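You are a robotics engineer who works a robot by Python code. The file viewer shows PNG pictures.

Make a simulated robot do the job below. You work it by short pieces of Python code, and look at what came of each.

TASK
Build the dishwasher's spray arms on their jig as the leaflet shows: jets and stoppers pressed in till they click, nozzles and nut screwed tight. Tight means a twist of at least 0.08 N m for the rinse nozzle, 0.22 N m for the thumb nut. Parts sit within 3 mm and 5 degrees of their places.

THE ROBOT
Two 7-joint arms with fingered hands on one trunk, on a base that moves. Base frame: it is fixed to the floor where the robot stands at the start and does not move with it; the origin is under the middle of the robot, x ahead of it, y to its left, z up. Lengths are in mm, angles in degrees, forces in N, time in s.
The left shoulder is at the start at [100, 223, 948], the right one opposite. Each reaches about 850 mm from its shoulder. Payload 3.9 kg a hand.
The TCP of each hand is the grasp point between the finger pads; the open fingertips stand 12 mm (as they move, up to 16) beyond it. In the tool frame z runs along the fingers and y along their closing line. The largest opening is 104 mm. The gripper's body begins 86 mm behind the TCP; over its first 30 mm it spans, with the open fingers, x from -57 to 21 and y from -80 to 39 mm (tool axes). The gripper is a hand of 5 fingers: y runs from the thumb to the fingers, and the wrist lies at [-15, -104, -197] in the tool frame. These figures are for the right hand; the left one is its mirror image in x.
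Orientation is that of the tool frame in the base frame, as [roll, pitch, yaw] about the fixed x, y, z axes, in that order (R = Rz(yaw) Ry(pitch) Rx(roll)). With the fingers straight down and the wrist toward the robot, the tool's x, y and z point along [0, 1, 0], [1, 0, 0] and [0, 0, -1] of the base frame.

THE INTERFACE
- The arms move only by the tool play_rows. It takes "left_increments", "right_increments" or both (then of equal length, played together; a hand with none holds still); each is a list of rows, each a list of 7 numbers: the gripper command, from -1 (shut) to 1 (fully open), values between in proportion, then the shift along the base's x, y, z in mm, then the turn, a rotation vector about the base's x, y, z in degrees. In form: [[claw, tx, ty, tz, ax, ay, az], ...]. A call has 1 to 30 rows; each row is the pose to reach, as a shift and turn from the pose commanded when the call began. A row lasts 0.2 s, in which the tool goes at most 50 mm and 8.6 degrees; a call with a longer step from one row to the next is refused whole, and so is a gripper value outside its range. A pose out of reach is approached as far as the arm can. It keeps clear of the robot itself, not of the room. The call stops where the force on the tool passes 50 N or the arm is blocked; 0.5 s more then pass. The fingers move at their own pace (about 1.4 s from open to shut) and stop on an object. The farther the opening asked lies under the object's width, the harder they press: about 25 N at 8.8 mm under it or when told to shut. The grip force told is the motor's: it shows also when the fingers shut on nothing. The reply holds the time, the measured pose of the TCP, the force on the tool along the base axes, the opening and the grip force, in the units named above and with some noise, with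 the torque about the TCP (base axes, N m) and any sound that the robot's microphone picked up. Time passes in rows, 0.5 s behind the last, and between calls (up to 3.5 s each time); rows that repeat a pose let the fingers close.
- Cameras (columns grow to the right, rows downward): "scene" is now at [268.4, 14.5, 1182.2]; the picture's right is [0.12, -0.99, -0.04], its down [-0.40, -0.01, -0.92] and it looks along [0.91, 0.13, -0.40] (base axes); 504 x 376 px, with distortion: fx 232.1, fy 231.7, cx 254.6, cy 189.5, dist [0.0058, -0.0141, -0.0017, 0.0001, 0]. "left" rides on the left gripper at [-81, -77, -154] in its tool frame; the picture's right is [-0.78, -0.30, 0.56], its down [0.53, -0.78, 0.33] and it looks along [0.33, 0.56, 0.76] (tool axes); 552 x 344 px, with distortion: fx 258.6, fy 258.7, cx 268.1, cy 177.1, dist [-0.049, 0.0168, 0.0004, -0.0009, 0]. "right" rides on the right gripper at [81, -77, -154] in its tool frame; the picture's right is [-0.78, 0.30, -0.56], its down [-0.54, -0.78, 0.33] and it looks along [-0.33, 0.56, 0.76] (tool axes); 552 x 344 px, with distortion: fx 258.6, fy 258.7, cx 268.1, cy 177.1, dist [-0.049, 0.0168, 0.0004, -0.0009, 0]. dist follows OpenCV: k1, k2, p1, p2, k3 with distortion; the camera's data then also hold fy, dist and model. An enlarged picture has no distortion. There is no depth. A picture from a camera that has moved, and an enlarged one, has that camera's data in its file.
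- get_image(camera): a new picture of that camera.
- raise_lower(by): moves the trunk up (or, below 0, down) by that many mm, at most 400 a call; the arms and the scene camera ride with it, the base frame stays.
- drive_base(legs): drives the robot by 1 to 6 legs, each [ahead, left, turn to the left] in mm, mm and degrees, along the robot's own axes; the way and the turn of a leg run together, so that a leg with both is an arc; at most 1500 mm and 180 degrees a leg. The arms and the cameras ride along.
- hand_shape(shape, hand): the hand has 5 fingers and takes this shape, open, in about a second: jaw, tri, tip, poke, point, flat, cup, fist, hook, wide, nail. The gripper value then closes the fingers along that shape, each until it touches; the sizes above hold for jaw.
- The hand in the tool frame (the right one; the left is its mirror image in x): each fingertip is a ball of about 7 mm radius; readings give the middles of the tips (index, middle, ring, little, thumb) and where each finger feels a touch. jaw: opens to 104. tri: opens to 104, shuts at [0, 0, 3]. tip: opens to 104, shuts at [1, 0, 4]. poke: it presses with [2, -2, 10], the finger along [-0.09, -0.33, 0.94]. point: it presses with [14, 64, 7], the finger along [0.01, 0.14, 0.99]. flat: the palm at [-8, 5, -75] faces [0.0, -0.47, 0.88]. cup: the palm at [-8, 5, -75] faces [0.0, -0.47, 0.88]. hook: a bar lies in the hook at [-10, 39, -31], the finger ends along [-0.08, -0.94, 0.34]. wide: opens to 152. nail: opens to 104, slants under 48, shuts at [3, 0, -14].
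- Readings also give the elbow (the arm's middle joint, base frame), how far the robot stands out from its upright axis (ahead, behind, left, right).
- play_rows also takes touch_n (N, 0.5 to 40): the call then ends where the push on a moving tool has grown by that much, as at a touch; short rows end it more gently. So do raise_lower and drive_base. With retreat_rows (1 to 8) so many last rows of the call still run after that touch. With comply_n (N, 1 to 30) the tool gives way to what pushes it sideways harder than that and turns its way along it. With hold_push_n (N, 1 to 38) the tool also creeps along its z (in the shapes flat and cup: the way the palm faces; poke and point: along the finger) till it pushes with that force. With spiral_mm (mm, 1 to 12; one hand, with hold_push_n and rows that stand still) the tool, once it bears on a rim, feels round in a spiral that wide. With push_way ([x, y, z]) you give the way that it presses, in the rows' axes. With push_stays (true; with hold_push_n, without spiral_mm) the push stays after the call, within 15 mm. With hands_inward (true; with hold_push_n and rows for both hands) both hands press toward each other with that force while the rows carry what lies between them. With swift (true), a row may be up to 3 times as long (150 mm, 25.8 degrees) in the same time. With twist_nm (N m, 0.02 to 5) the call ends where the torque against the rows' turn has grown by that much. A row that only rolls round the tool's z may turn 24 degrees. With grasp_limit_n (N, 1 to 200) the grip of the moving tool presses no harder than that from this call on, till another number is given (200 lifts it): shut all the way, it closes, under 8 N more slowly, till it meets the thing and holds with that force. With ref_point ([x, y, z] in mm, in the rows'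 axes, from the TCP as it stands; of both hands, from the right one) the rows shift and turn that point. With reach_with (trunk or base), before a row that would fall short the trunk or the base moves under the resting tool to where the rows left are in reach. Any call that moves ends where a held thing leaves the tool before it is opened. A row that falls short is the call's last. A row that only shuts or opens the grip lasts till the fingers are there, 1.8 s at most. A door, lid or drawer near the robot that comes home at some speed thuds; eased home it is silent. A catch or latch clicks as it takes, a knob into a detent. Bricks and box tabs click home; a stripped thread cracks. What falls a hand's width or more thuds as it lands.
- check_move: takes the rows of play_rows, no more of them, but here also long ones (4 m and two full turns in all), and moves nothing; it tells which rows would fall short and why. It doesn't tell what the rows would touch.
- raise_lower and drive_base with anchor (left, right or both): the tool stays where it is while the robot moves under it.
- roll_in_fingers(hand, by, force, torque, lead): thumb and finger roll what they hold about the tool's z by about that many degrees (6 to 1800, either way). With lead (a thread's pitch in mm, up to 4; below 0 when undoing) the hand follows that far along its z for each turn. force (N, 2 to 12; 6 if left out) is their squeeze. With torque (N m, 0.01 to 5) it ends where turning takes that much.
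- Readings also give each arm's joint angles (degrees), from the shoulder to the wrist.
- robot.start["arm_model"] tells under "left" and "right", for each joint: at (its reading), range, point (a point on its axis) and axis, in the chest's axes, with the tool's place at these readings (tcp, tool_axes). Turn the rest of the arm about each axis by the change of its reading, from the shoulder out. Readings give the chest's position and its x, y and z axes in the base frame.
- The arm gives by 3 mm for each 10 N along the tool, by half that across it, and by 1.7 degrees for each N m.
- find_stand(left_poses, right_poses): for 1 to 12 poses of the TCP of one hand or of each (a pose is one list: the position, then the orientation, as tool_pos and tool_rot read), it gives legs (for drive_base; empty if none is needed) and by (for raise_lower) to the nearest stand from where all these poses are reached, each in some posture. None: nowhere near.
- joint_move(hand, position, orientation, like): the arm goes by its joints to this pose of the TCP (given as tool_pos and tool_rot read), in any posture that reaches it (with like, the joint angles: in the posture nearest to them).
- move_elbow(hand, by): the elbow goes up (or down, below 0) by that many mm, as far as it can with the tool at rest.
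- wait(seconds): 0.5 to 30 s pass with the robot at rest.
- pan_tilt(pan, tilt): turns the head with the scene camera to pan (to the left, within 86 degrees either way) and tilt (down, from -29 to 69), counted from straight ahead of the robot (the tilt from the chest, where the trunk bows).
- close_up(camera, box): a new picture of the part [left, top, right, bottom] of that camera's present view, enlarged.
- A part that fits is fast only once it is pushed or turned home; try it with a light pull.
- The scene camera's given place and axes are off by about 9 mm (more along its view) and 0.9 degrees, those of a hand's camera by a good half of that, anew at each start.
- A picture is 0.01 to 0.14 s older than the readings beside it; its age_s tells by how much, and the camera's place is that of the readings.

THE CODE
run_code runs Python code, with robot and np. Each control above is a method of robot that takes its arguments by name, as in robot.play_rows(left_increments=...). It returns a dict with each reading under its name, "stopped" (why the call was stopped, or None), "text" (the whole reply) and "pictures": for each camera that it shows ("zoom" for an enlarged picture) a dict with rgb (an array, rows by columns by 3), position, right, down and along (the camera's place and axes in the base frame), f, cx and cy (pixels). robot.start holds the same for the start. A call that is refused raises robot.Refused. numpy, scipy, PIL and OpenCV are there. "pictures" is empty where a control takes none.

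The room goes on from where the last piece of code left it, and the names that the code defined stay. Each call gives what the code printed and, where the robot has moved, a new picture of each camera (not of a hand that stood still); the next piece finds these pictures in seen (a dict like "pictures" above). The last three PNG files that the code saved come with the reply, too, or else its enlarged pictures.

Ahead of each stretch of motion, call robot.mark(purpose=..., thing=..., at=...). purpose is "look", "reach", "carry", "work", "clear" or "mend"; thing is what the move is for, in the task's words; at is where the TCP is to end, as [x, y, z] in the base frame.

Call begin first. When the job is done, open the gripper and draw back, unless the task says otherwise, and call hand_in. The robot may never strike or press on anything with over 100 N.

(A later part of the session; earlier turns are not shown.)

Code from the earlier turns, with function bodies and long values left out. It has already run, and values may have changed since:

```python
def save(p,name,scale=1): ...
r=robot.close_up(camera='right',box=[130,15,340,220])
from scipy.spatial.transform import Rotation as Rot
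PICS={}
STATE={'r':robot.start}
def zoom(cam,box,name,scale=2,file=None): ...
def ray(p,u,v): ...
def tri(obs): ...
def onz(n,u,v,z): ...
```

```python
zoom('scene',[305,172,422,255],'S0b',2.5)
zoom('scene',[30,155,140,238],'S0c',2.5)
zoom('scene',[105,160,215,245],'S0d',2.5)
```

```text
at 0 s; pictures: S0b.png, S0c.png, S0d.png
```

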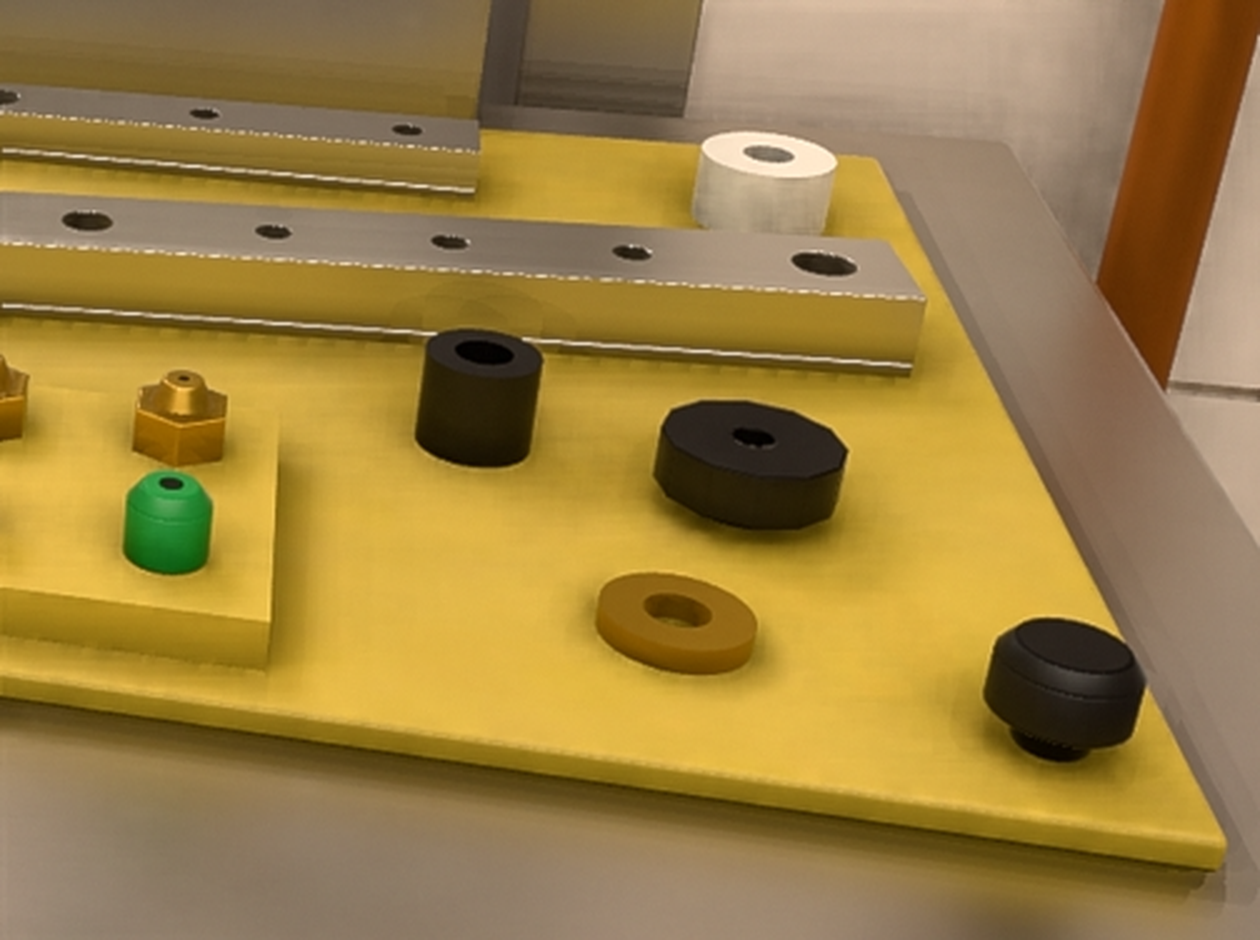

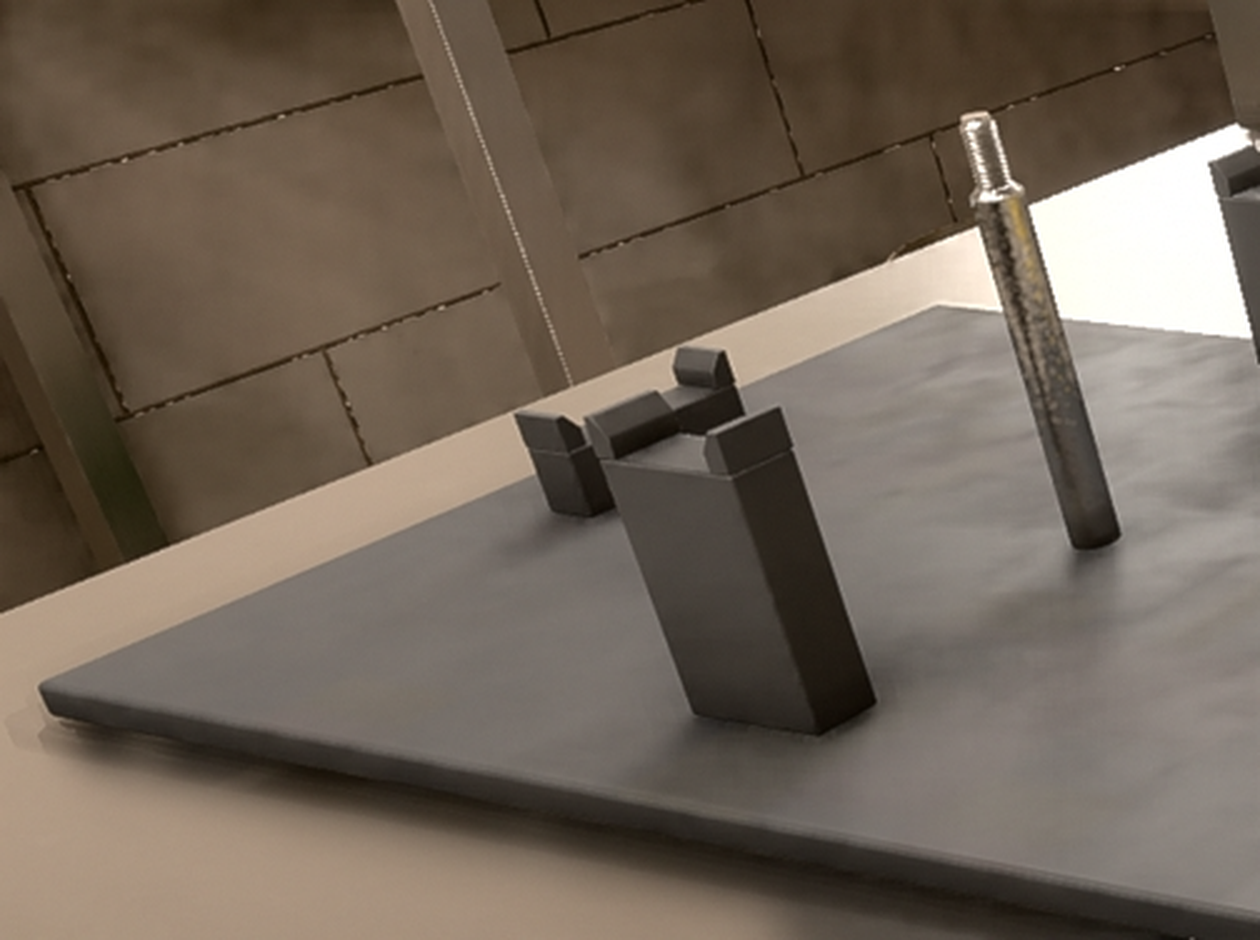

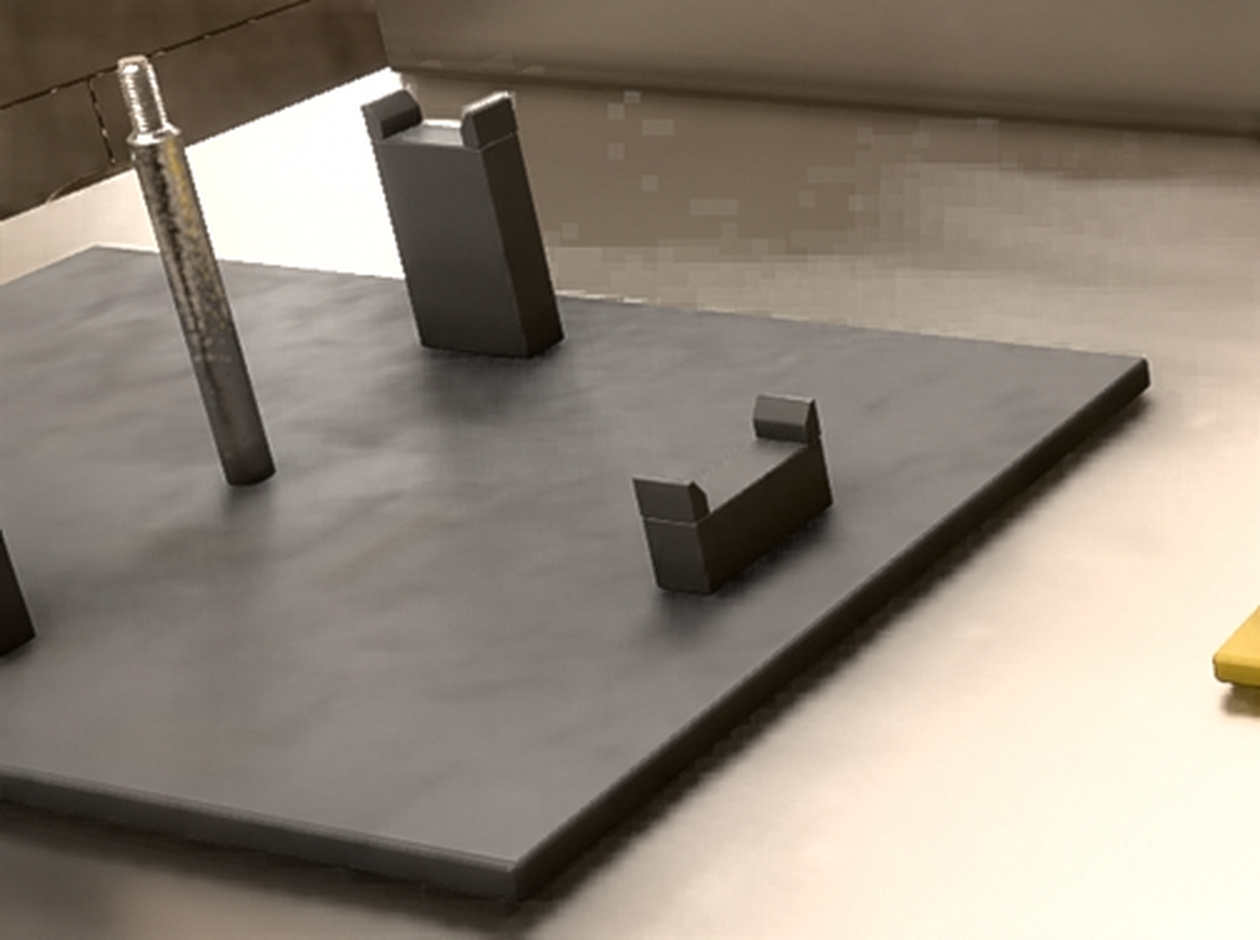

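```python
from scipy.optimize import least_squares
OBS={}
def add(pic,**kw):
    for k,(u,v) in kw.items(): OBS.setdefault(k,[]).append((pic,u,v))
add('L0t',j1=(290,606),j2=(449.5,509.5),j3=(621,405.5),j4=(805.5,293),j5=(1006,173),j6=(1222,41),n1=(562,286),n2=(736,175),n3=(924,54),h1=(273,528),h2=(421,435),w1=(235,280),w2=(372.5,177.5),w3=(514.5,71),r1=(230,23),ub=(716,126),bk1=(261,745),wc1=(198,356),wc2=(164,292))
add('R0a',j1=(412.5,342),j2=(544,470.5),j3=(672.5,596),j4=(796,716),j5=(916,833),n1=(780,510.5),n2=(897,626.5),n3=(1009.5,739.5),n4=(1120,849),h1=(518.5,307),h2=(639.5,428),w1=(758,204.5),w2=(873,312.5),w3=(981.5,414.5),w4=(1086.5,514.5),w5=(1196.5,618.5),w6=(1304,720),r1=(1014,139.5),r2=(1132.5,271.5),r3=(1256,408),ub=(958,599.5),s1=(991,217),bk1=(274,356),wc1=(678,183),wc2=(741,134))
add('R0b',j3=(177,24),j4=(287.5,131.5),j5=(394.5,235.5),j6=(498.5,337),n2=(377.5,51.5),n3=(478,153),n4=(575.5,250),w5=(645,46),w6=(740,135.5),w7=(825.5,215.5),w8=(907.5,292.5),r5=(900.5,82),ub=(432,29),lb=(1054,254),sp=(758,327),wa=(702,553),s2=(829,714),bk2=(487,446))
add('S0a',j1=(224,462),j2=(432.5,486),j3=(650.5,511.5),j4=(879,538),j5=(1119,566),n1=(715.5,402),n2=(929,424.5),n3=(1152,447.5),h1=(320.5,431),h2=(514,452),w1=(509.5,242),w2=(690.5,253),w3=(872.5,263.5),w4=(1061,274.5),r1=(730.5,106),r2=(936,123),r3=(1167.5,141.5),ub=(983.5,414),s1=(755.5,146),bk1=(88,575),wc1=(417,266),wc2=(453,211))
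add('S0b',j6=(170.5,483.5),n4=(184,378),w5=(87,220.5),w6=(273,232),w7=(450,242),w8=(632,252.5),w9=(824.5,263.5),r4=(205,113.5),r5=(406.5,130),lb=(768.5,154),sp=(484.5,351),wa=(677.5,610),s2=(1075,647),bk2=(271,622),nut=(753.5,437.5))
add('L0j',j1=(1263,63),tip=(369,427),c1a=(839,408),c1b=(877,385),c1c=(860,289),c1d=(890,447),pl1=(1042,632),pl2=(939,103),t1a=(485,268),t1b=(549,429),t1c=(613,387))
add('R0j',c1a=(631,192),c1b=(696,255),c1c=(899,189),c1d=(696,363),pl1=(353,675),pl2=(1340,286))
add('S0d',tip=(132,61),c1a=(633,478),c1b=(693,483),c1c=(813,399),c1d=(710,593),pl1=(516,866),pl2=(1145,357),t1b=(422,346),t1c=(563,338))
add('S0c',tip=(975,117))
OBS['t1b']=[o for o in OBS['t1b']]
CAM={c:np.zeros(6) for c in('scene','left','right')}
def camaxes(p,cam=None):
    c=(cam or CAM)[p['cam']]
    R=np.array([p['right'],p['down'],p['along']],float).T
    U,_,Vt=np.linalg.svd(R);R=U@Vt
    return np.array(p['position'],float)+R@c[:3], R@Rot.from_rotvec(np.radians(c[3:])).as_matrix()
def proj(p,X,cam=None):
    if isinstance(p,str):p=PICS[p]
    o,R=camaxes(p,cam);q=(np.asarray(X,float)-o)@R;s=p.get('scale',1)
    return np.stack([(p['f']*q[...,0]/q[...,2]+p['cx']+0.5)*s-0.5,(p['f']*q[...,1]/q[...,2]+p['cy']+0.5)*s-0.5],-1)
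def ray(p,u,v):
    if isinstance(p,str):p=PICS[p]
    s=p.get('scale',1);u=(u+0.5)/s-0.5; v=(v+0.5)/s-0.5
    o,R=camaxes(p);d=R@np.array([(u-p['cx'])/p['f'],(v-p['cy'])/p['f'],1]);return o,d/np.linalg.norm(d)
PT={}
def bundle(extra=None,verbose=True):
    names=[k for k,v in OBS.items() if len({tuple(np.round(PICS[o[0]]['position'])) for o in v})>1]
    x0=np.concatenate([CAM['scene'],CAM['left'],CAM['right']]+[tri(OBS[k])[0] for k in names])
    def f(x):
        cam={'scene':x[:6],'left':x[6:12],'right':x[12:18]};P={k:x[18+3*i:21+3*i] for i,k in enumerate(names)}
        res=[x[:3]/5,x[3:6]/0.55,x[6:9]/3,x[9:12]/0.3,x[12:15]/3,x[15:18]/0.3]
        ax={n:camaxes(PICS[n],cam) for n in {o[0] for k in names for o in OBS[k]}}
        for k in names:
            for n,u,v in OBS[k]:
                p=PICS[n];o,R=ax[n];q=(P[k]-o)@R;s=p['scale']
                res.append(np.array([(p['f']*q[0]/q[2]+p['cx']+0.5)*s-0.5-u,(p['f']*q[1]/q[2]+p['cy']+0.5)*s-0.5-v])/(p['f']*s)*q[2]/0.3)
        if extra: res.append(extra(P))
        return np.concatenate(res)
    s=least_squares(f,x0,loss='soft_l1')
    x=s.x;CAM['scene'],CAM['left'],CAM['right']=x[:6],x[6:12],x[12:18]
    for i,k in enumerate(names):
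        PT[k]=x[18+3*i:21+3*i]
        if verbose:print(k,PT[k],tri(OBS[k])[1])
    print(CAM,s.cost)
def flat(P):
    out=[]
    for g in (['j1','j2','j3','j4','j5','j6'],['n1','n2','n3','n4'],['w1','w2','w3','w4','w5','w6','w7','w8'],['r1','r2','r3','r5'],['h1','h2','bk1','bk2'],['pl1','pl2']):
        z=np.array([P[k][2] for k in g]);out.append((z-z.mean())/0.3)
    return np.concatenate(out)
bundle(flat)
```

```text
j1 [ 510.88  134.89 1155.33] [0.1, 0.1, 0.1, 0.1]
j2 [ 507.1   116.49 1155.34] [0.0, 0.1, 0.0]
j3 [ 503.41   98.06 1155.33] [0.0, 0.1, 0.1, 0.0]
j4 [ 499.75   79.65 1155.32] [0.1, 0.1, 0.0, 0.0]
j5 [ 496.03   61.21 1155.3 ] [0.0, 0.1, 0.0, 0.0]
j6 [ 492.41   42.77 1155.29] [0.1, 0.1, 0.0]
n1 [ 524.     93.93 1155.25] [0.0, 0.0, 0.0]
n2 [ 520.45   75.47 1155.19] [0.1, 0.1, 0.1, 0.1]
n3 [ 516.67   57.   1155.22] [0.1, 0.0, 0.1, 0.0]
h1 [ 531.36  130.78 1148.19] [0.1, 0.1, 0.0]
h2 [ 527.65  112.39 1148.2 ] [0.1, 0.1, 0.0]
w1 [ 567.15  117.36 1152.25] [0.1, 0.1, 0.1]
w2 [ 564.85   98.7  1152.22] [0.1, 0.0, 0.0]
w3 [ 562.62   80.48 1152.21] [0.0, 0.0, 0.0]
r1 [ 615.13   97.19 1149.64] [0.1, 0.1, 0.1]
ub [ 537.02   70.25 1148.2 ] [0.0, 0.1, 0.0, 0.0]
bk1 [ 503.61  145.5  1148.2 ] [0.1, 0.0, 0.1]
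wc1 [ 560.83  125.98 1152.13] [0.1, 0.1, 0.0]
wc2 [ 575.61  124.34 1152.07] [0.1, 0.1, 0.1]
n4 [ 513.     38.47 1155.26] [0.1, 0.0, 0.0]
w4 [ 560.21   62.15 1152.22] [0.0, 0.0]
w5 [ 557.68   42.24 1152.25] [0.1, 0.1, 0.0]
w6 [ 555.21   22.3  1152.22] [0.0, 0.0, 0.0]
r2 [ 609.77   73.56 1149.59] [0.0, 0.0]
r3 [ 604.16   48.12 1149.6 ] [0.0, 0.0]
s1 [ 595.34   93.6  1152.12] [0.1, 0.1]
w7 [ 553.02    3.9  1152.22] [0.0, 0.0]
w8 [ 550.81  -14.4  1152.22] [0.0, 0.0]
r5 [ 593.27   -0.97 1149.61] [0.1, 0.1]
lb [ 582.24  -39.49 1151.16] [0.0, 0.0]
sp [ 524.11    7.78 1153.24] [0.0, 0.0]
wa [ 489.38   -0.44 1145.58] [0.0, 0.0]
s2 [ 473.47  -24.18 1153.06] [0.1, 0.1]
bk2 [ 481.57   35.57 1148.16] [0.1, 0.1]
tip [ 529.57  270.2  1193.02] [0.1, 0.0, 0.0]
c1a [ 507.64  211.44 1156.81] [0.1, 0.1, 0.1]
c1b [ 505.83  204.46 1157.38] [0.2, 0.3, 0.2]
c1c [ 526.33  200.91 1156.84] [0.1, 0.2, 0.1]
c1d [ 508.96  206.93 1142.74] [2.3, 2.1, 1.5]
pl1 [ 460.78  200.77 1144.13] [0.3, 0.2, 0.2]
pl2 [ 566.15  178.78 1144.22] [0.1, 0.0, 0.1]
t1b [ 566.48  271.75 1144.53] [0.2, 0.2]
t1c [ 568.11  254.44 1144.7 ] [1.9, 1.9]
{'scene': array([-65.05, -88.38,  -2.31,   0.41,   0.55,   0.07]), 'left': array([22.18, -6.23, -0.79,  0.08,  0.17, -0.22]), 'right': array([-81.83,  -0.14,   0.3 ,  -0.1 ,  -0.64,  -0.06])} 103.70589729225601
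at 0 s; pictures: none, as the robot has not moved
```

```python
for k in('c1d','t1c','c1b'):OBS.pop(k)
for c in CAM:CAM[c]=np.zeros(6)
def bundle(extra=None,verbose=True,sig=1.2):
    names=[k for k,v in OBS.items() if len({tuple(np.round(PICS[o[0]]['position'])) for o in v})>1]
    x0=np.concatenate([CAM['scene'],CAM['left'],CAM['right']]+[tri(OBS[k])[0] for k in names])
    def f(x):
        cam={'scene':x[:6],'left':x[6:12],'right':x[12:18]};P={k:x[18+3*i:21+3*i] for i,k in enumerate(names)}
        res=[x[:3]/np.array([4,4,7]),x[3:6]/0.55,x[6:9]/np.array([2.5,2.5,4]),x[9:12]/0.3,x[12:15]/np.array([2.5,2.5,4]),x[15:18]/0.3]
        ax={n:camaxes(PICS[n],cam) for n in {o[0] for k in names for o in OBS[k]}}
        for k in names:
            for n,u,v in OBS[k]:
                p=PICS[n];o,R=ax[n];q=(P[k]-o)@R;s=p['scale']
                res.append(np.array([(p['f']*q[0]/q[2]+p['cx']+0.5)*s-0.5-u,(p['f']*q[1]/q[2]+p['cy']+0.5)*s-0.5-v])/sig)
        if extra: res.append(extra(P))
        return np.concatenate(res)
    s=least_squares(f,x0)
    x=s.x;CAM['scene'],CAM['left'],CAM['right']=x[:6],x[6:12],x[12:18]
    for i,k in enumerate(names):
        PT[k]=x[18+3*i:21+3*i]
        if verbose:print(k,PT[k],tri(OBS[k])[1])
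    print(CAM,s.cost)
bundle(flat)
```

```text
j1 [791.17 139.72 915.36] [0.2, 0.2, 0.2, 0.3]
j2 [781.89  94.94 915.4 ] [0.1, 0.2, 0.1]
j3 [772.75  50.1  915.39] [0.1, 0.2, 0.2, 0.1]
j4 [763.76   5.3  915.39] [0.2, 0.2, 0.0, 0.1]
j5 [754.56 -39.53 915.35] [0.0, 0.2, 0.1, 0.0]
j6 [745.7  -84.37 915.33] [0.1, 0.2, 0.1]
n1 [823.06  39.95 915.11] [0.1, 0.1, 0.1]
n2 [814.23  -4.94 915.  ] [0.2, 0.1, 0.2, 0.1]
n3 [804.97 -49.88 915.07] [0.1, 0.1, 0.2, 0.1]
h1 [841.44 129.68 897.74] [0.1, 0.2, 0.1]
h2 [832.29  84.9  897.79] [0.2, 0.2, 0.1]
w1 [929.12  96.86 907.32] [0.2, 0.2, 0.1]
w2 [923.33  51.39 907.28] [0.1, 0.1, 0.1]
w3 [917.77   6.98 907.27] [0.1, 0.0, 0.1]
r1 [1046.88   47.47  900.56] [0.2, 0.2, 0.1]
ub [855.02 -17.81 897.69] [0.1, 0.2, 0.1, 0.1]
bk1 [773.75 165.68 897.79] [0.2, 0.1, 0.2]
wc1 [913.69 117.91 907.06] [0.3, 0.3, 0.1]
wc2 [949.93 113.87 906.83] [0.3, 0.2, 0.2]
n4 [796.   -95.01 915.13] [0.2, 0.1, 0.1]
w4 [911.86 -37.7  907.3 ] [0.0, 0.0]
w5 [905.64 -86.24 907.36] [0.2, 0.2, 0.0]
w6 [ 899.46 -134.86  907.32] [0.1, 0.0, 0.0]
r2 [1033.68  -10.24  900.52] [0.0, 0.0]
r3 [1019.82  -72.33  900.53] [0.1, 0.1]
s1 [998.25  38.69 906.81] [0.3, 0.3]
w7 [ 894.05 -179.7   907.31] [0.1, 0.1]
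w8 [ 888.54 -224.34  907.31] [0.0, 0.0]
r5 [ 993.01 -192.08  900.56] [0.1, 0.1]
lb [ 965.38 -285.91  904.63] [0.1, 0.1]
sp [ 823.1  -169.92  910.09] [0.0, 0.0]
wa [ 738.23 -189.63  891.57] [0.1, 0.1]
s2 [ 699.25 -247.18  909.85] [0.1, 0.1]
bk2 [ 719.45 -101.99  897.74] [0.2, 0.2]
tip [ 840.42  471.18 1005.92] [0.0, 0.0, 0.0]
c1a [783.93 326.25 918.65] [0.4, 0.3, 0.1]
c1c [830.11 300.81 918.47] [0.2, 0.2, 0.2]
pl1 [670.09 300.6  887.62] [0.9, 0.4, 0.5]
pl2 [927.09 246.71 887.68] [0.1, 0.1, 0.0]
t1b [931.16 475.24 886.92] [0.2, 0.2]
{'scene': array([ 6.14, -1.47, -7.28,  0.4 ,  0.72,  0.11]), 'left': array([ 2.  ,  0.75,  3.19,  0.06,  0.08, -0.14]), 'right': array([-1.42, -2.86, -4.57, -0.06, -0.51,  0.07])} 24.20638391436804
at 0 s; pictures: none, as the robot has not moved
```

```python
zoom('right',[0,60,300,344],'R0w',2.5)
zoom('left',[250,120,552,344],'L0w',2.5)
zoom('scene',[0,130,504,376],'S0w',2.5)
```

```text
at 0 s; pictures: R0w.png, L0w.png, S0w.png
```

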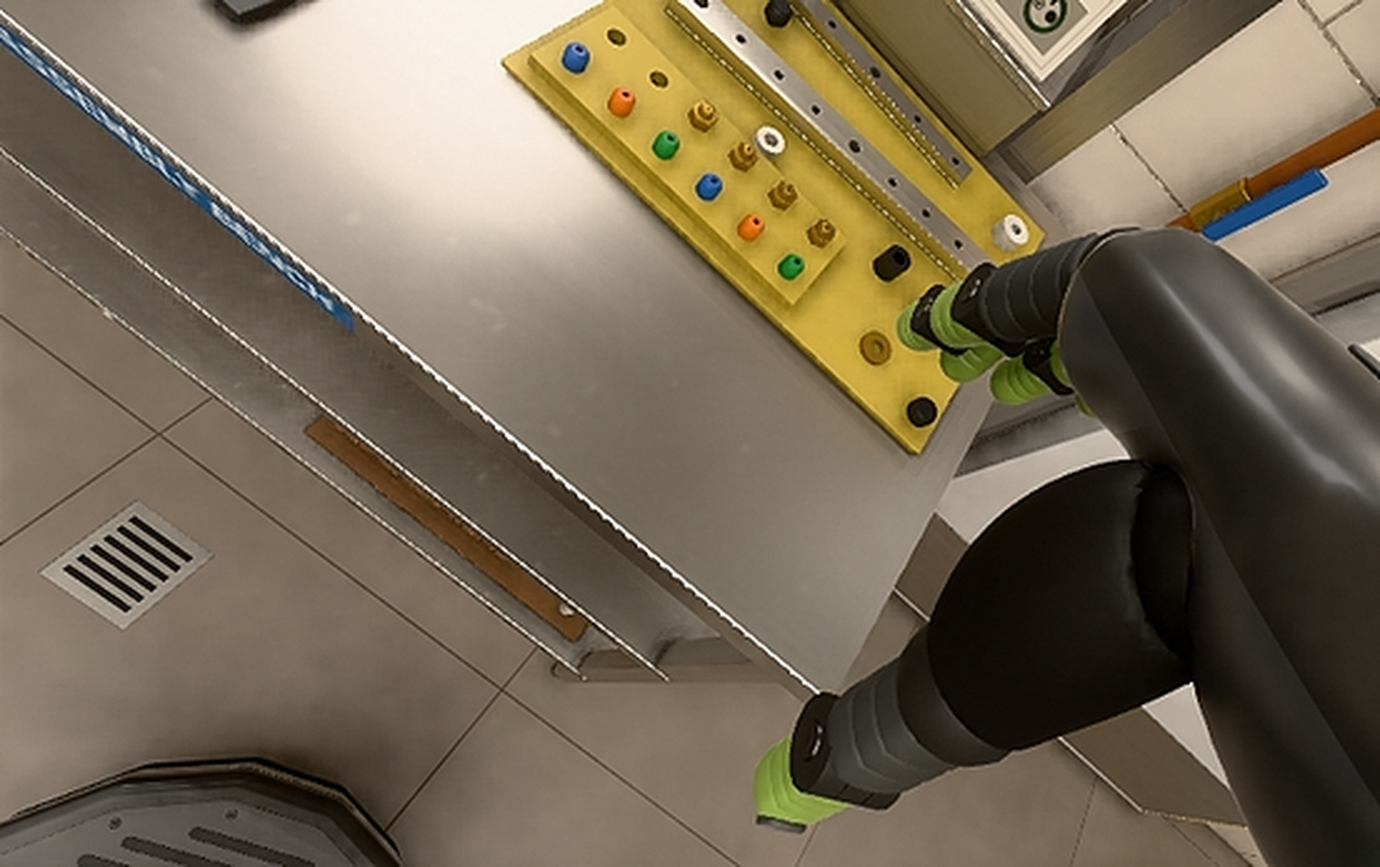

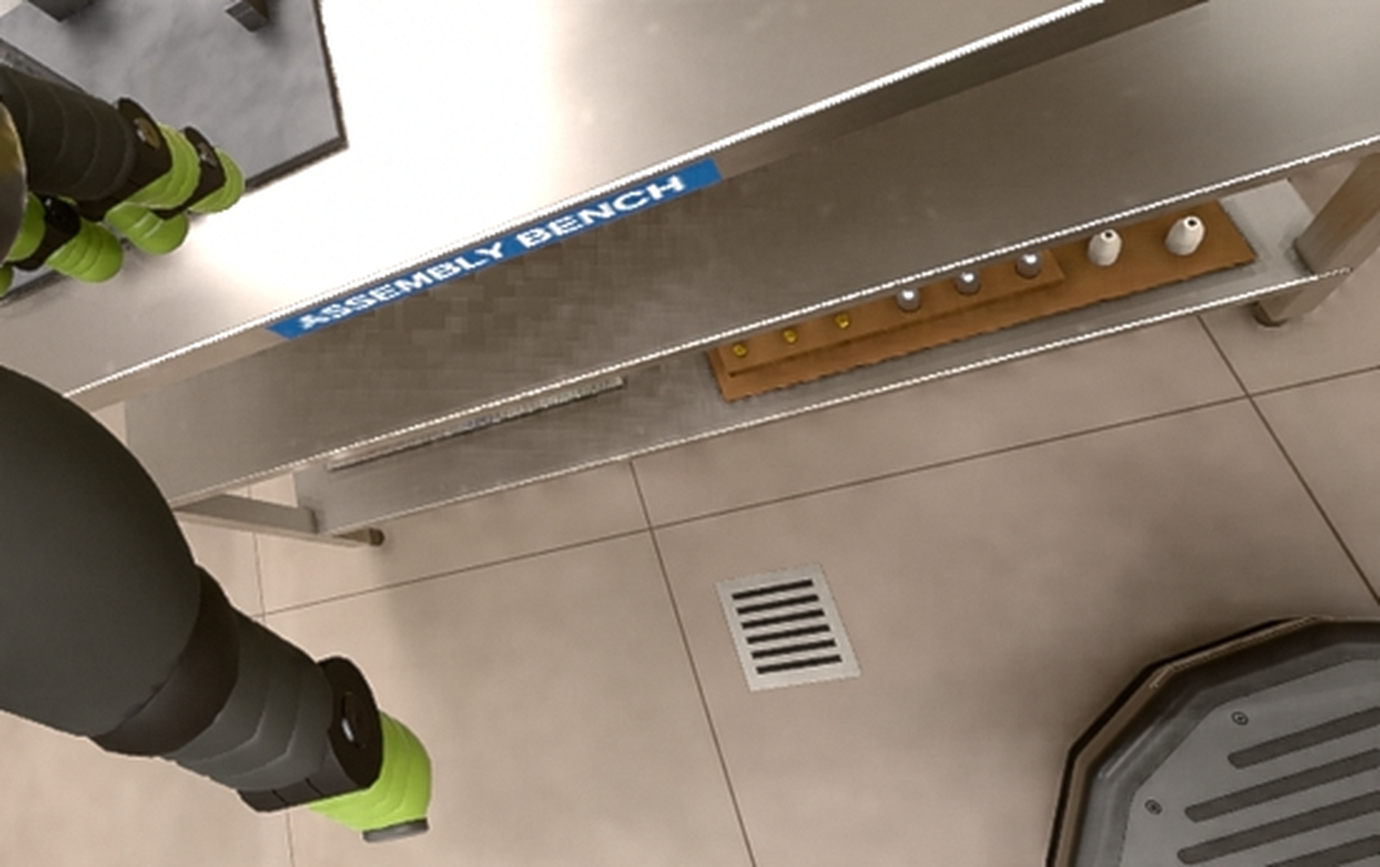

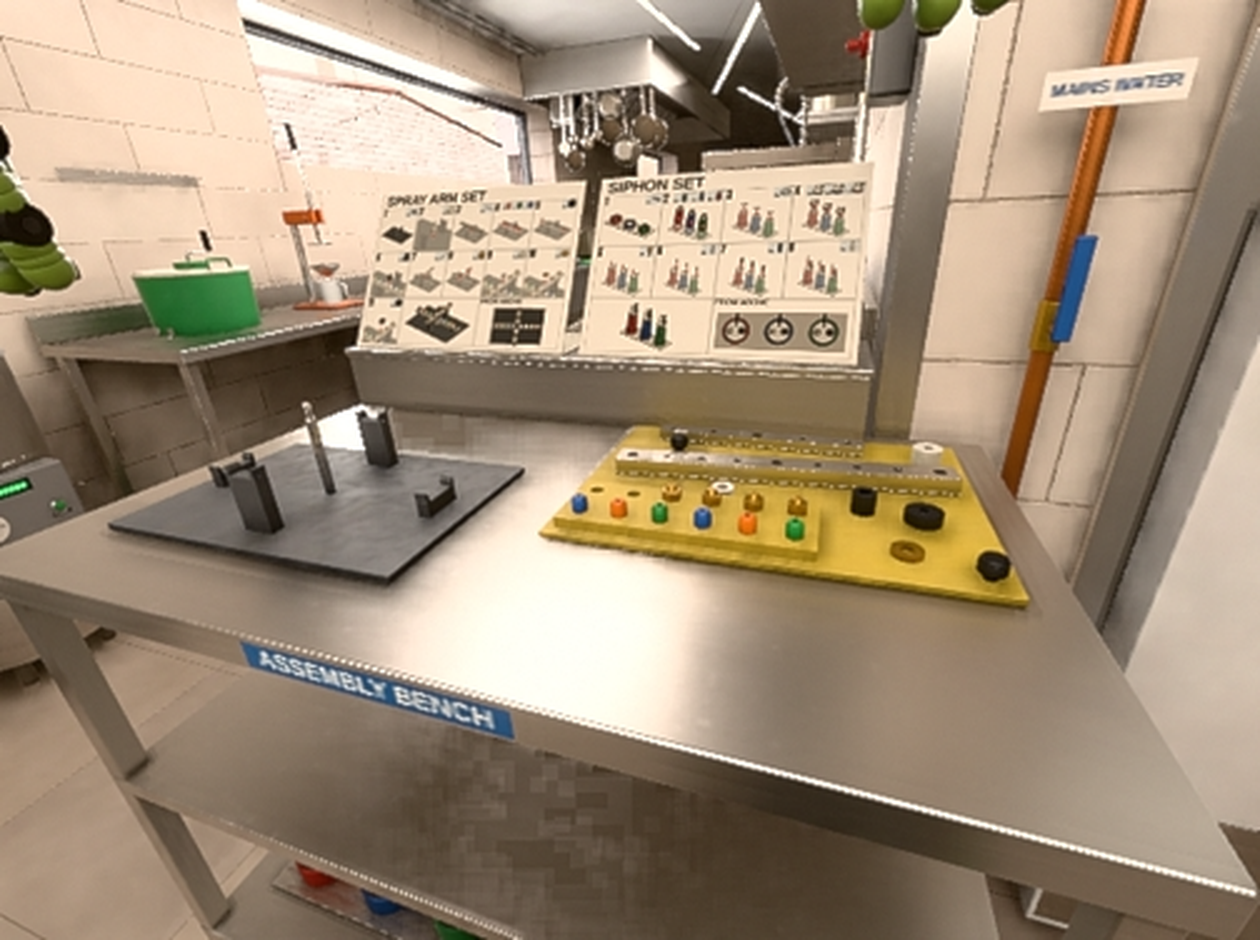

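```python
th=np.radians(-11.7);EU=np.array([np.cos(th),np.sin(th),0]);EV=np.array([-np.sin(th),np.cos(th),0])
def uv(p):p=np.asarray(p);return np.array([p@EU,p@EV,p[2]])
def xy(u,v,z):return u*EU+v*EV+np.array([0,0,z])
add('R0w',fl1=(502,688),fl2=(160,434),dr1=(40,572),dr2=(135,500),dr3=(213,555),dr4=(123,630),sg=(355,330),sc1=(115,823),sc2=(232,815),bt=(579,641))
add('L0w',fl1=(1248,396),fl2=(651,528),dr1=(751,691),dr2=(717,581),dr3=(820,565),dr4=(861,674),sg=(722,179),sc1=(1153,806),sc2=(1240,718),bt=(1255,261))
add('S0w',sg=(514,739))
for k in 'fl1 fl2 dr1 dr2 dr3 dr4 sg sc1 sc2 bt'.split():
    x,e=tri(OBS[k]);print(k,x,uv(x),e)
for q in [(1095,0),(700,153),(65,395)]:print('edge',uv(onz('L0w',*q,881)))
for q in [(1260,893),(700,762),(0,568),(985,447),(355,405),(640,425),(860,445)]:print('edge S',uv(onz('S0w',*q,881)))
for q in [(1350,270),(632,458),(330,533)]:print('shelf',uv(onz('L0w',*q,200)),uv(onz('L0w',*q,150)))
for q in [(1380,620),(1290,618),(1150,664),(1070,745),(1045,866)]:print('base',onz('L0w',*q,60),onz('L0w',*q,200))
for q in [(0,822),(140,763),(245,757),(335,787),(400,850)]:print('base',onz('R0w',*q,60),onz('R0w',*q,200))
x,e=tri([('R0w',1047,107),('S0w',872,372)]);print('ledge',uv(x),e)
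for k in PT:print(k,uv(PT[k]))
```

```text
fl1 [ 438.22 -191.77  -48.32] [468.   -98.92 -48.32] [0.5, 0.5]
fl2 [570.98 420.89 -72.34] [473.76 527.94 -72.34] [0.2, 0.2]
dr1 [358.15 407.94 -73.38] [267.99 472.09 -73.38] [0.6, 0.6]
dr2 [473.76 368.7   -4.76] [389.15 457.11  -4.76] [0.1, 0.1]
dr3 [453.02 261.19 -68.36] [390.64 347.63 -68.36] [1.2, 1.2]
dr4 [332.52 285.59 -62.  ] [267.7  347.09 -62.  ] [0.9, 0.9]
sg [541.88 141.17 843.13] [501.99 248.12 843.13] [1.1, 0.6, 0.9]
sc1 [181.17 124.67 221.76] [152.12 158.82 221.76] [0.1, 0.1]
sc2 [215.45  36.09 218.44] [203.65  79.03 218.44] [0.4, 0.4]
bt [ 527.42 -236.94  100.68] [ 564.51 -125.06  100.68] [0.8, 0.8]
edge [500.63  93.43 881.  ]
edge [500.87 250.8  881.  ]
edge [504.24 666.02 881.  ]
edge S [ 498.15 -163.1   881.  ]
edge S [491.93 108.57 881.  ]
edge S [509.56 854.56 881.  ]
edge S [1089.53 -171.6   881.  ]
edge S [1069.65  919.65  881.  ]
edge S [1075.54  334.2   881.  ]
edge S [1060.04   -5.94  881.  ]
shelf [ 513.08 -146.43  200.  ] [ 523.37 -163.    150.  ]
shelf [512.44 467.16 200.  ] [522.71 477.69 150.  ]
shelf [517.   864.76 200.  ] [527.47 892.85 150.  ]
base [ 234.51 -116.58   60.  ] [243.98 -85.35 200.  ]
base [256.51 -65.12  60.  ] [263.55 -39.55 200.  ]
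base [258.79  48.62  60.  ] [265.58  61.67 200.  ]
base [220.92 146.46  60.  ] [231.88 148.74 200.  ]
base [142.76 224.34  60.  ] [162.32 218.05 200.  ]
base [130.01 231.49  60.  ] [153.5  210.58 200.  ]
base [216.32 155.84  60.  ] [230.84 142.79 200.  ]
base [254.49  63.39  60.  ] [265.05  59.94 200.  ]
base [255.54 -48.65  60.  ] [265.99 -40.45 200.  ]
base [ 214.72 -162.38   60.  ] [ 229.41 -142.36  200.  ]
ledge [1068.1   -10.73  987.15] [1.1, 1.1]
j1 [746.4  297.26 915.36]
j2 [746.39 251.52 915.4 ]
j3 [746.54 205.76 915.39]
j4 [746.82 160.07 915.39]
j5 [746.9  114.31 915.35]
j6 [747.31  68.6  915.33]
n1 [797.86 206.03 915.11]
n2 [798.32 160.27 915.  ]
n3 [798.36 114.4  915.07]
h1 [797.66 297.62 897.74]
h2 [797.78 251.91 897.79]
w1 [890.17 283.26 907.32]
w2 [893.72 237.56 907.28]
w3 [897.28 192.94 907.27]
r1 [1015.5   258.78  900.56]
ub [840.86 155.95 897.69]
bk1 [724.07 319.14 897.79]
wc1 [870.8  300.75 907.06]
wc2 [907.1  304.14 906.83]
n4 [798.72  68.39 915.13]
w4 [900.56 148.   907.3 ]
w5 [904.32  99.2  907.36]
w6 [908.12  50.34 907.32]
r2 [1014.28  199.58  900.52]
r3 [1013.3   135.98  900.53]
s1 [969.66 240.32 906.81]
w7 [911.91   5.34 907.31]
w8 [915.58 -39.5  907.31]
r5 [1011.33   13.29  900.56]
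lb [1003.3   -84.2   904.63]
sp [840.45   0.53 910.09]
wa [761.35 -35.98 891.57]
s2 [ 734.84 -100.24  909.85]
bk2 [725.18  46.02 897.74]
tip [ 727.41  631.82 1005.92]
c1a [701.48 478.44 918.65]
c1b [ 453.86  302.79 1157.38]
c1c [751.86 462.9  918.47]
c1d [ 456.42  305.84 1142.74]
pl1 [595.21 430.24 887.62]
pl2 [857.8  429.59 887.68]
t1b [815.44 654.19 886.92]
t1c [ 504.71  364.36 1144.7 ]
at 0 s; pictures: none, as the robot has not moved
```

```python
def Rdown(yaw):  # yaw: heading of the closing line (thumb -> fingers) in the base frame
    return Rot.from_euler('xyz',[180,0,90+yaw],degrees=True)
def pose(p,R):return [float(a) for a in p]+[float(a) for a in R.as_euler('xyz',degrees=True)]
B=-11.7
Rp=[pose(xy(1003,-84,900),Rdown(B)),pose(xy(727,632,1030),Rdown(B+30)),pose(xy(727,632,900),Rdown(B+30)),pose(xy(904,70,900),Rdown(B)),pose(xy(727,600,1030),Rdown(B)),pose(xy(1013,110,900),Rdown(B)),pose(xy(735,-100,900),Rdown(B))]
Lp=[pose(xy(746,297,905),Rdown(B-20)),pose(xy(746,160,905),Rdown(B-30)),pose(xy(970,240,905),Rdown(B-30)),pose(xy(727,816,935),Rdown(B))]
for kw in (dict(right_poses=Rp),dict(left_poses=Lp),dict(left_poses=Lp,right_poses=Rp)):
    try:
        r=robot.find_stand(**kw);print(r['text'])
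    except Exception as e:print(e)
zoom('right',[0,195,90,290],'R0f',2.5)
zoom('left',[365,230,470,315],'L0f',2.5)
```

```text
legs: [[225.0, 150.0, 0.0], [0.0, 0.0, 60.0]]
by: 100.0
legs: [[300.0, 300.0, 0.0], [0.0, 0.0, -60.0]]
by: 0.0
legs: None
by: None
at 0 s; pictures: scene, R0f.png, L0f.png
```

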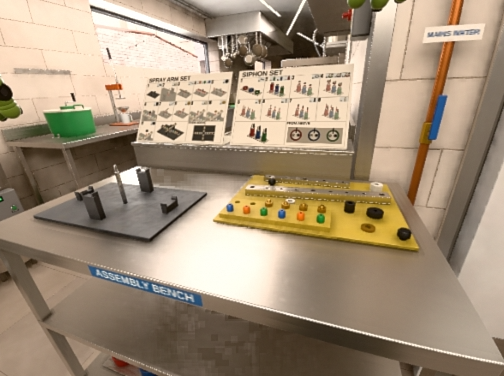

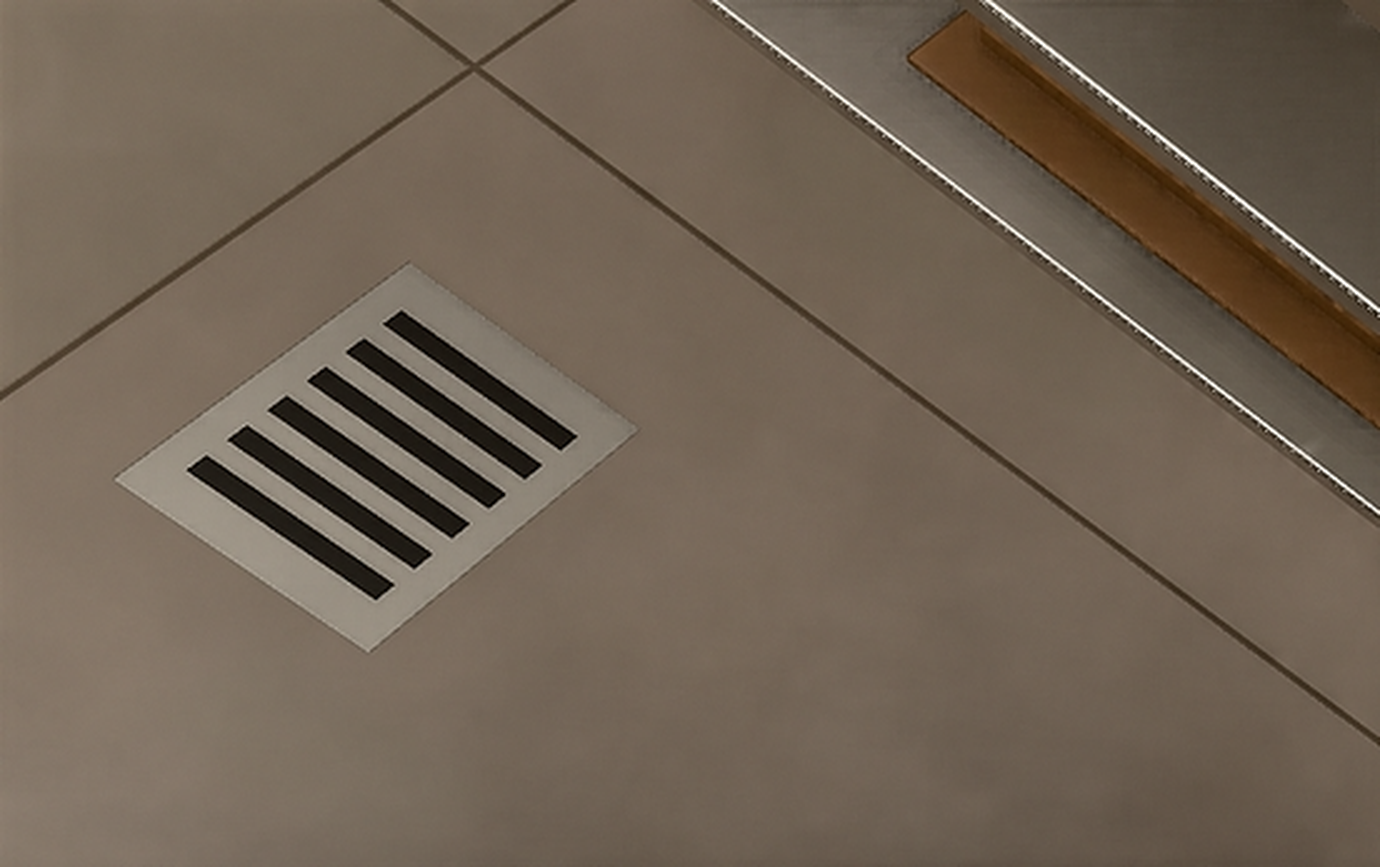

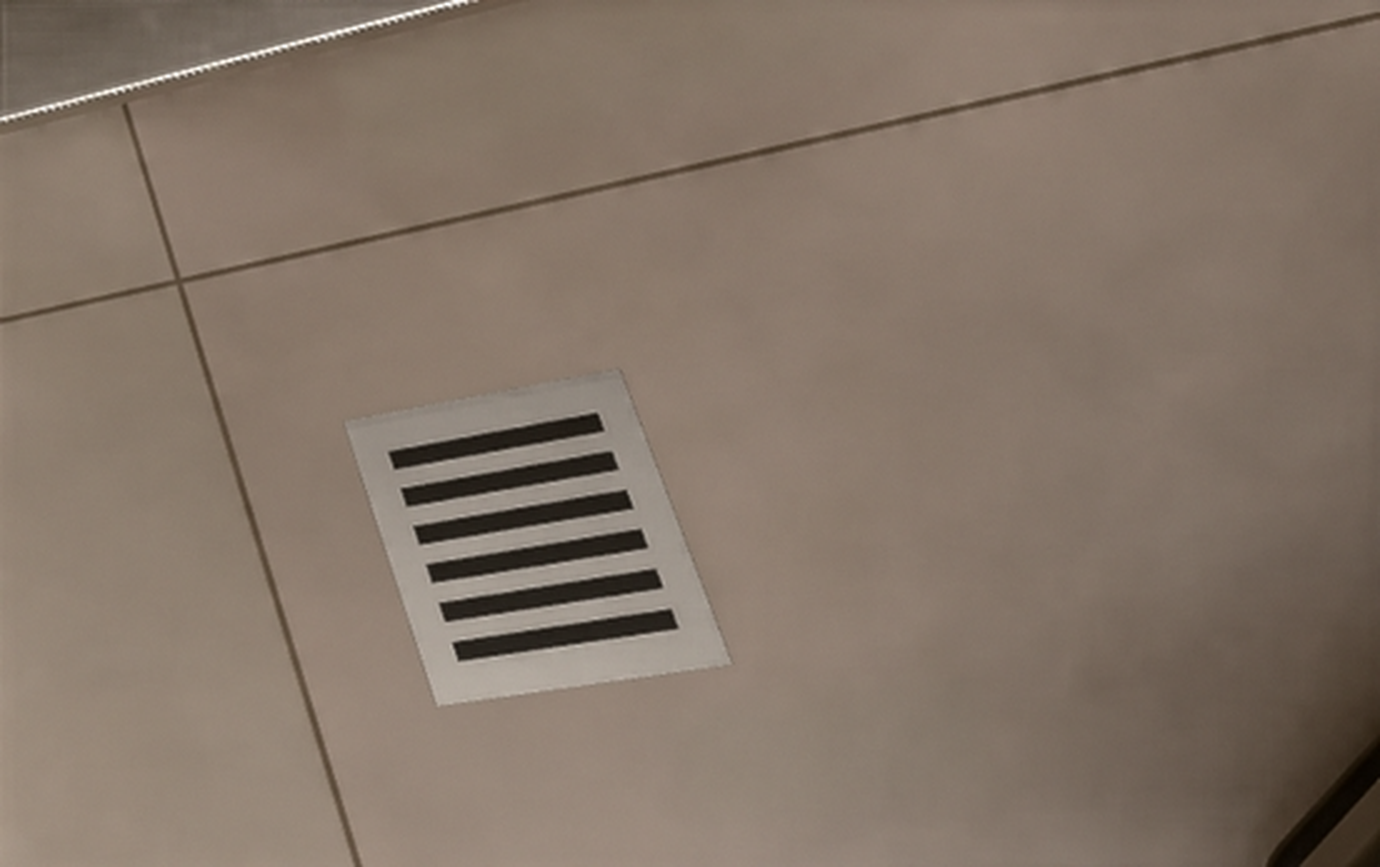

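```python
for k in 'fl1 fl2 dr1 dr2 dr3 dr4 sg sc1 sc2 bt'.split():OBS.pop(k)
add('R0f',fl2=(473,67.5),dr1=(114,479),dr2=(409,262),dr3=(639,429),dr4=(368,653))
add('L0f',fl2=(179,281),dr1=(437,707),dr2=(345,421),dr3=(621,369),dr4=(732,664))
def ex(P):return np.concatenate([flat(P),[P['fl2'][2]/2],[(P[k][2]-1)/2 for k in('dr1','dr2','dr3','dr4')]])
bundle(ex,verbose=False)
for k in 'j1 j6 n1 w1 w5 w8 r1 r5 lb s1 s2 sp wa ub tip pl1 pl2 fl2 dr1 dr2 dr3 dr4'.split():print(k,uv(PT[k]))
AM=robot.start['arm_model']
def fk(h,q,jac=False):
    m=AM[h];R=np.eye(3);t=np.zeros(3);P=[];A=[]
    for i in range(7):
        a=R@np.array(m['axis'][i]);p=R@np.array(m['point'][i])+t;P.append(p);A.append(a)
        Ri=Rot.from_rotvec(a/np.linalg.norm(a)*np.radians(q[i]-m['at'][i])).as_matrix()
        R=Ri@R;t=Ri@(t-p)+p
    tcp=R@np.array(m['tcp'])+t;Rt=R@np.array(m['tool_axes']).T
    if jac:
        J=np.array([np.r_[np.cross(A[i],tcp-P[i]),A[i]*200] for i in range(7)]).T*np.pi/180
        return tcp,Rt,J,P
    return tcp,Rt
def ik(h,p,R,cp,cR,q0=None,margin=4,it=60):
    pl=cR.T@(p-cp);Rl=cR.T@R.as_matrix();rg=np.array(AM[h]['range']);lo=rg[:,0]+margin;hi=rg[:,1]-margin
    q=np.clip(np.array(q0 if q0 is not None else AM[h]['at'],float),lo,hi)
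    for k in range(it):
        t,Rt,J,P=fk(h,q,True);e=np.r_[pl-t,Rot.from_matrix(Rl@Rt.T).as_rotvec()*200]
        if np.linalg.norm(e)<0.3:break
        w=np.ones(7)
        for _ in range(2):
            Jw=J*w;dq=w*(Jw.T@np.linalg.solve(Jw@Jw.T+0.05*np.eye(6),e));bad=((q<=lo)&(dq<0))|((q>=hi)&(dq>0))
            if not bad.any():break
            w[bad]=0
        dq*=min(1,12/np.abs(dq).max());q=np.clip(q+dq,lo,hi)
    return q,np.linalg.norm(e)
def chest(u,v,head,up=0,pitch=18.5,fwd=66):
    Rz=Rot.from_euler('z',B+head,degrees=True).as_matrix()
    return xy(u,v,0)+Rz@np.array([fwd,0,960+up]),Rz@Rot.from_euler('y',pitch,degrees=True).as_matrix()
tests=[('right','lb',1003,-84,900,(-20,0,20)),('right','s2',735,-100,900,(-20,0,20)),('right','rinse',1013,105,900,(0,)),('right','wash',904,70,900,(4,)),('right','spTop',727,600,1030,(0,)),('right','spLow',727,600,915,(0,)),('right','sp30',727,632,1030,(30,60)),('right','far',850,632,965,(30,60)),('right','end',727,816,930,(30,60,80)),
('left','j1',746,297,905,(-30,0)),('left','j4',746,160,905,(-60,-30)),('left','s1',970,240,905,(-60,-30)),('left','end',727,816,930,(0,)),('left','in',727,680,930,(0,))]
for st in [(190,300,0,100),(190,380,0,100),(190,380,0,200),(190,450,-10,150)]:
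    cp,cR=chest(*st);print(st)
    out=''
    for h,n,u,v,z,ys in tests:
        out+=f' {h[0]}.{n}:'
        for y in ys:
            q,e=ik(h,xy(u,v,z),Rdown(B+y),cp,cR);out+=f' {y}={e:.0f}(el{q[3]:.0f})'
    print(out)
```

```text
{'scene': array([ 4.59, -5.24, -7.63,  0.39,  0.66,  0.14]), 'left': array([ 2.84,  0.03,  2.41,  0.03,  0.17, -0.11]), 'right': array([-2.59, -2.32, -3.89, -0.12, -0.68,  0.05])} 28.762441524923748
j1 [733.86 293.35 926.09]
j6 [734.72  70.67 926.07]
n1 [783.76 204.48 925.93]
w1 [873.11 279.56 918.55]
w5 [886.68 100.57 918.59]
w8 [897.48 -34.19 918.54]
r1 [994.23 255.63 912.22]
r5 [989.88  17.22 912.21]
lb [982.13 -77.43 916.1 ]
s1 [949.91 237.72 918.2 ]
s2 [722.51 -93.56 920.71]
sp [824.86   4.58 921.11]
wa [748.14 -31.   903.01]
ub [825.29 155.72 909.12]
tip [ 714.38  618.08 1014.85]
pl1 [586.72 423.   899.15]
pl2 [841.92 422.08 899.28]
fl2 [461.41 509.7    0.21]
dr1 [266.38 457.17   0.16]
dr2 [386.21 456.31   1.23]
dr3 [385.18 336.9    1.34]
dr4 [265.7  337.7    0.82]
(190, 300, 0, 100)
 r.lb: -20=0(el24) 0=1(el7) 20=56(el11) r.s2: -20=0(el114) 0=0(el111) 20=0(el104) r.rinse: 0=0(el31) r.wash: 4=0(el79) r.spTop: 0=70(el61) r.spLow: 0=71(el66) r.sp30: 30=64(el57) 60=44(el52) r.far: 30=87(el44) 60=74(el40) r.end: 30=235(el56) 60=186(el57) 80=185(el58) l.j1: -30=0(el107) 0=0(el106) l.j4: -60=0(el84) -30=0(el89) l.s1: -60=25(el18) -30=3(el7) l.end: 0=0(el94) l.in: 0=0(el113)
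(190, 380, 0, 100)
 r.lb: -20=20(el11) 0=38(el14) 20=39(el6) r.s2: -20=0(el105) 0=0(el100) 20=0(el92) r.rinse: 0=0(el27) r.wash: 4=0(el76) r.spTop: 0=6(el61) r.spLow: 0=2(el69) r.sp30: 30=0(el58) 60=0(el56) r.far: 30=28(el41) 60=26(el33) r.end: 30=146(el60) 60=115(el61) 80=129(el53) l.j1: -30=0(el98) 0=0(el95) l.j4: -60=0(el69) -30=0(el73) l.s1: -60=45(el18) -30=26(el15) l.end: 0=0(el106) l.in: 0=0(el120)
(190, 380, 0, 200)
 r.lb: -20=12(el6) 0=21(el6) 20=39(el18) r.s2: -20=0(el105) 0=0(el100) 20=0(el92) r.rinse: 0=0(el27) r.wash: 4=0(el76) r.spTop: 0=2(el68) r.spLow: 0=1(el69) r.sp30: 30=0(el67) 60=0(el65) r.far: 30=25(el43) 60=21(el35) r.end: 30=161(el58) 60=134(el54) 80=120(el53) l.j1: -30=0(el98) 0=0(el95) l.j4: -60=0(el69) -30=0(el73) l.s1: -60=47(el6) -30=27(el15) l.end: 0=0(el108) l.in: 0=0(el121)
(190, 450, -10, 150)
 r.lb: -20=57(el6) 0=67(el6) 20=82(el18) r.s2: -20=0(el89) 0=0(el83) 20=0(el73) r.rinse: 0=29(el6) r.wash: 4=0(el57) r.spTop: 0=3(el70) r.spLow: 0=2(el75) r.sp30: 30=0(el68) 60=0(el63) r.far: 30=37(el48) 60=34(el40) r.end: 30=157(el67) 60=136(el64) 80=150(el58) l.j1: -30=0(el99) 0=0(el94) l.j4: -60=0(el68) -30=0(el69) l.s1: -60=35(el18) -30=23(el13) l.end: 0=0(el121) l.in: 0=0(el131)
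at 0 s; pictures: none, as the robot has not moved
```

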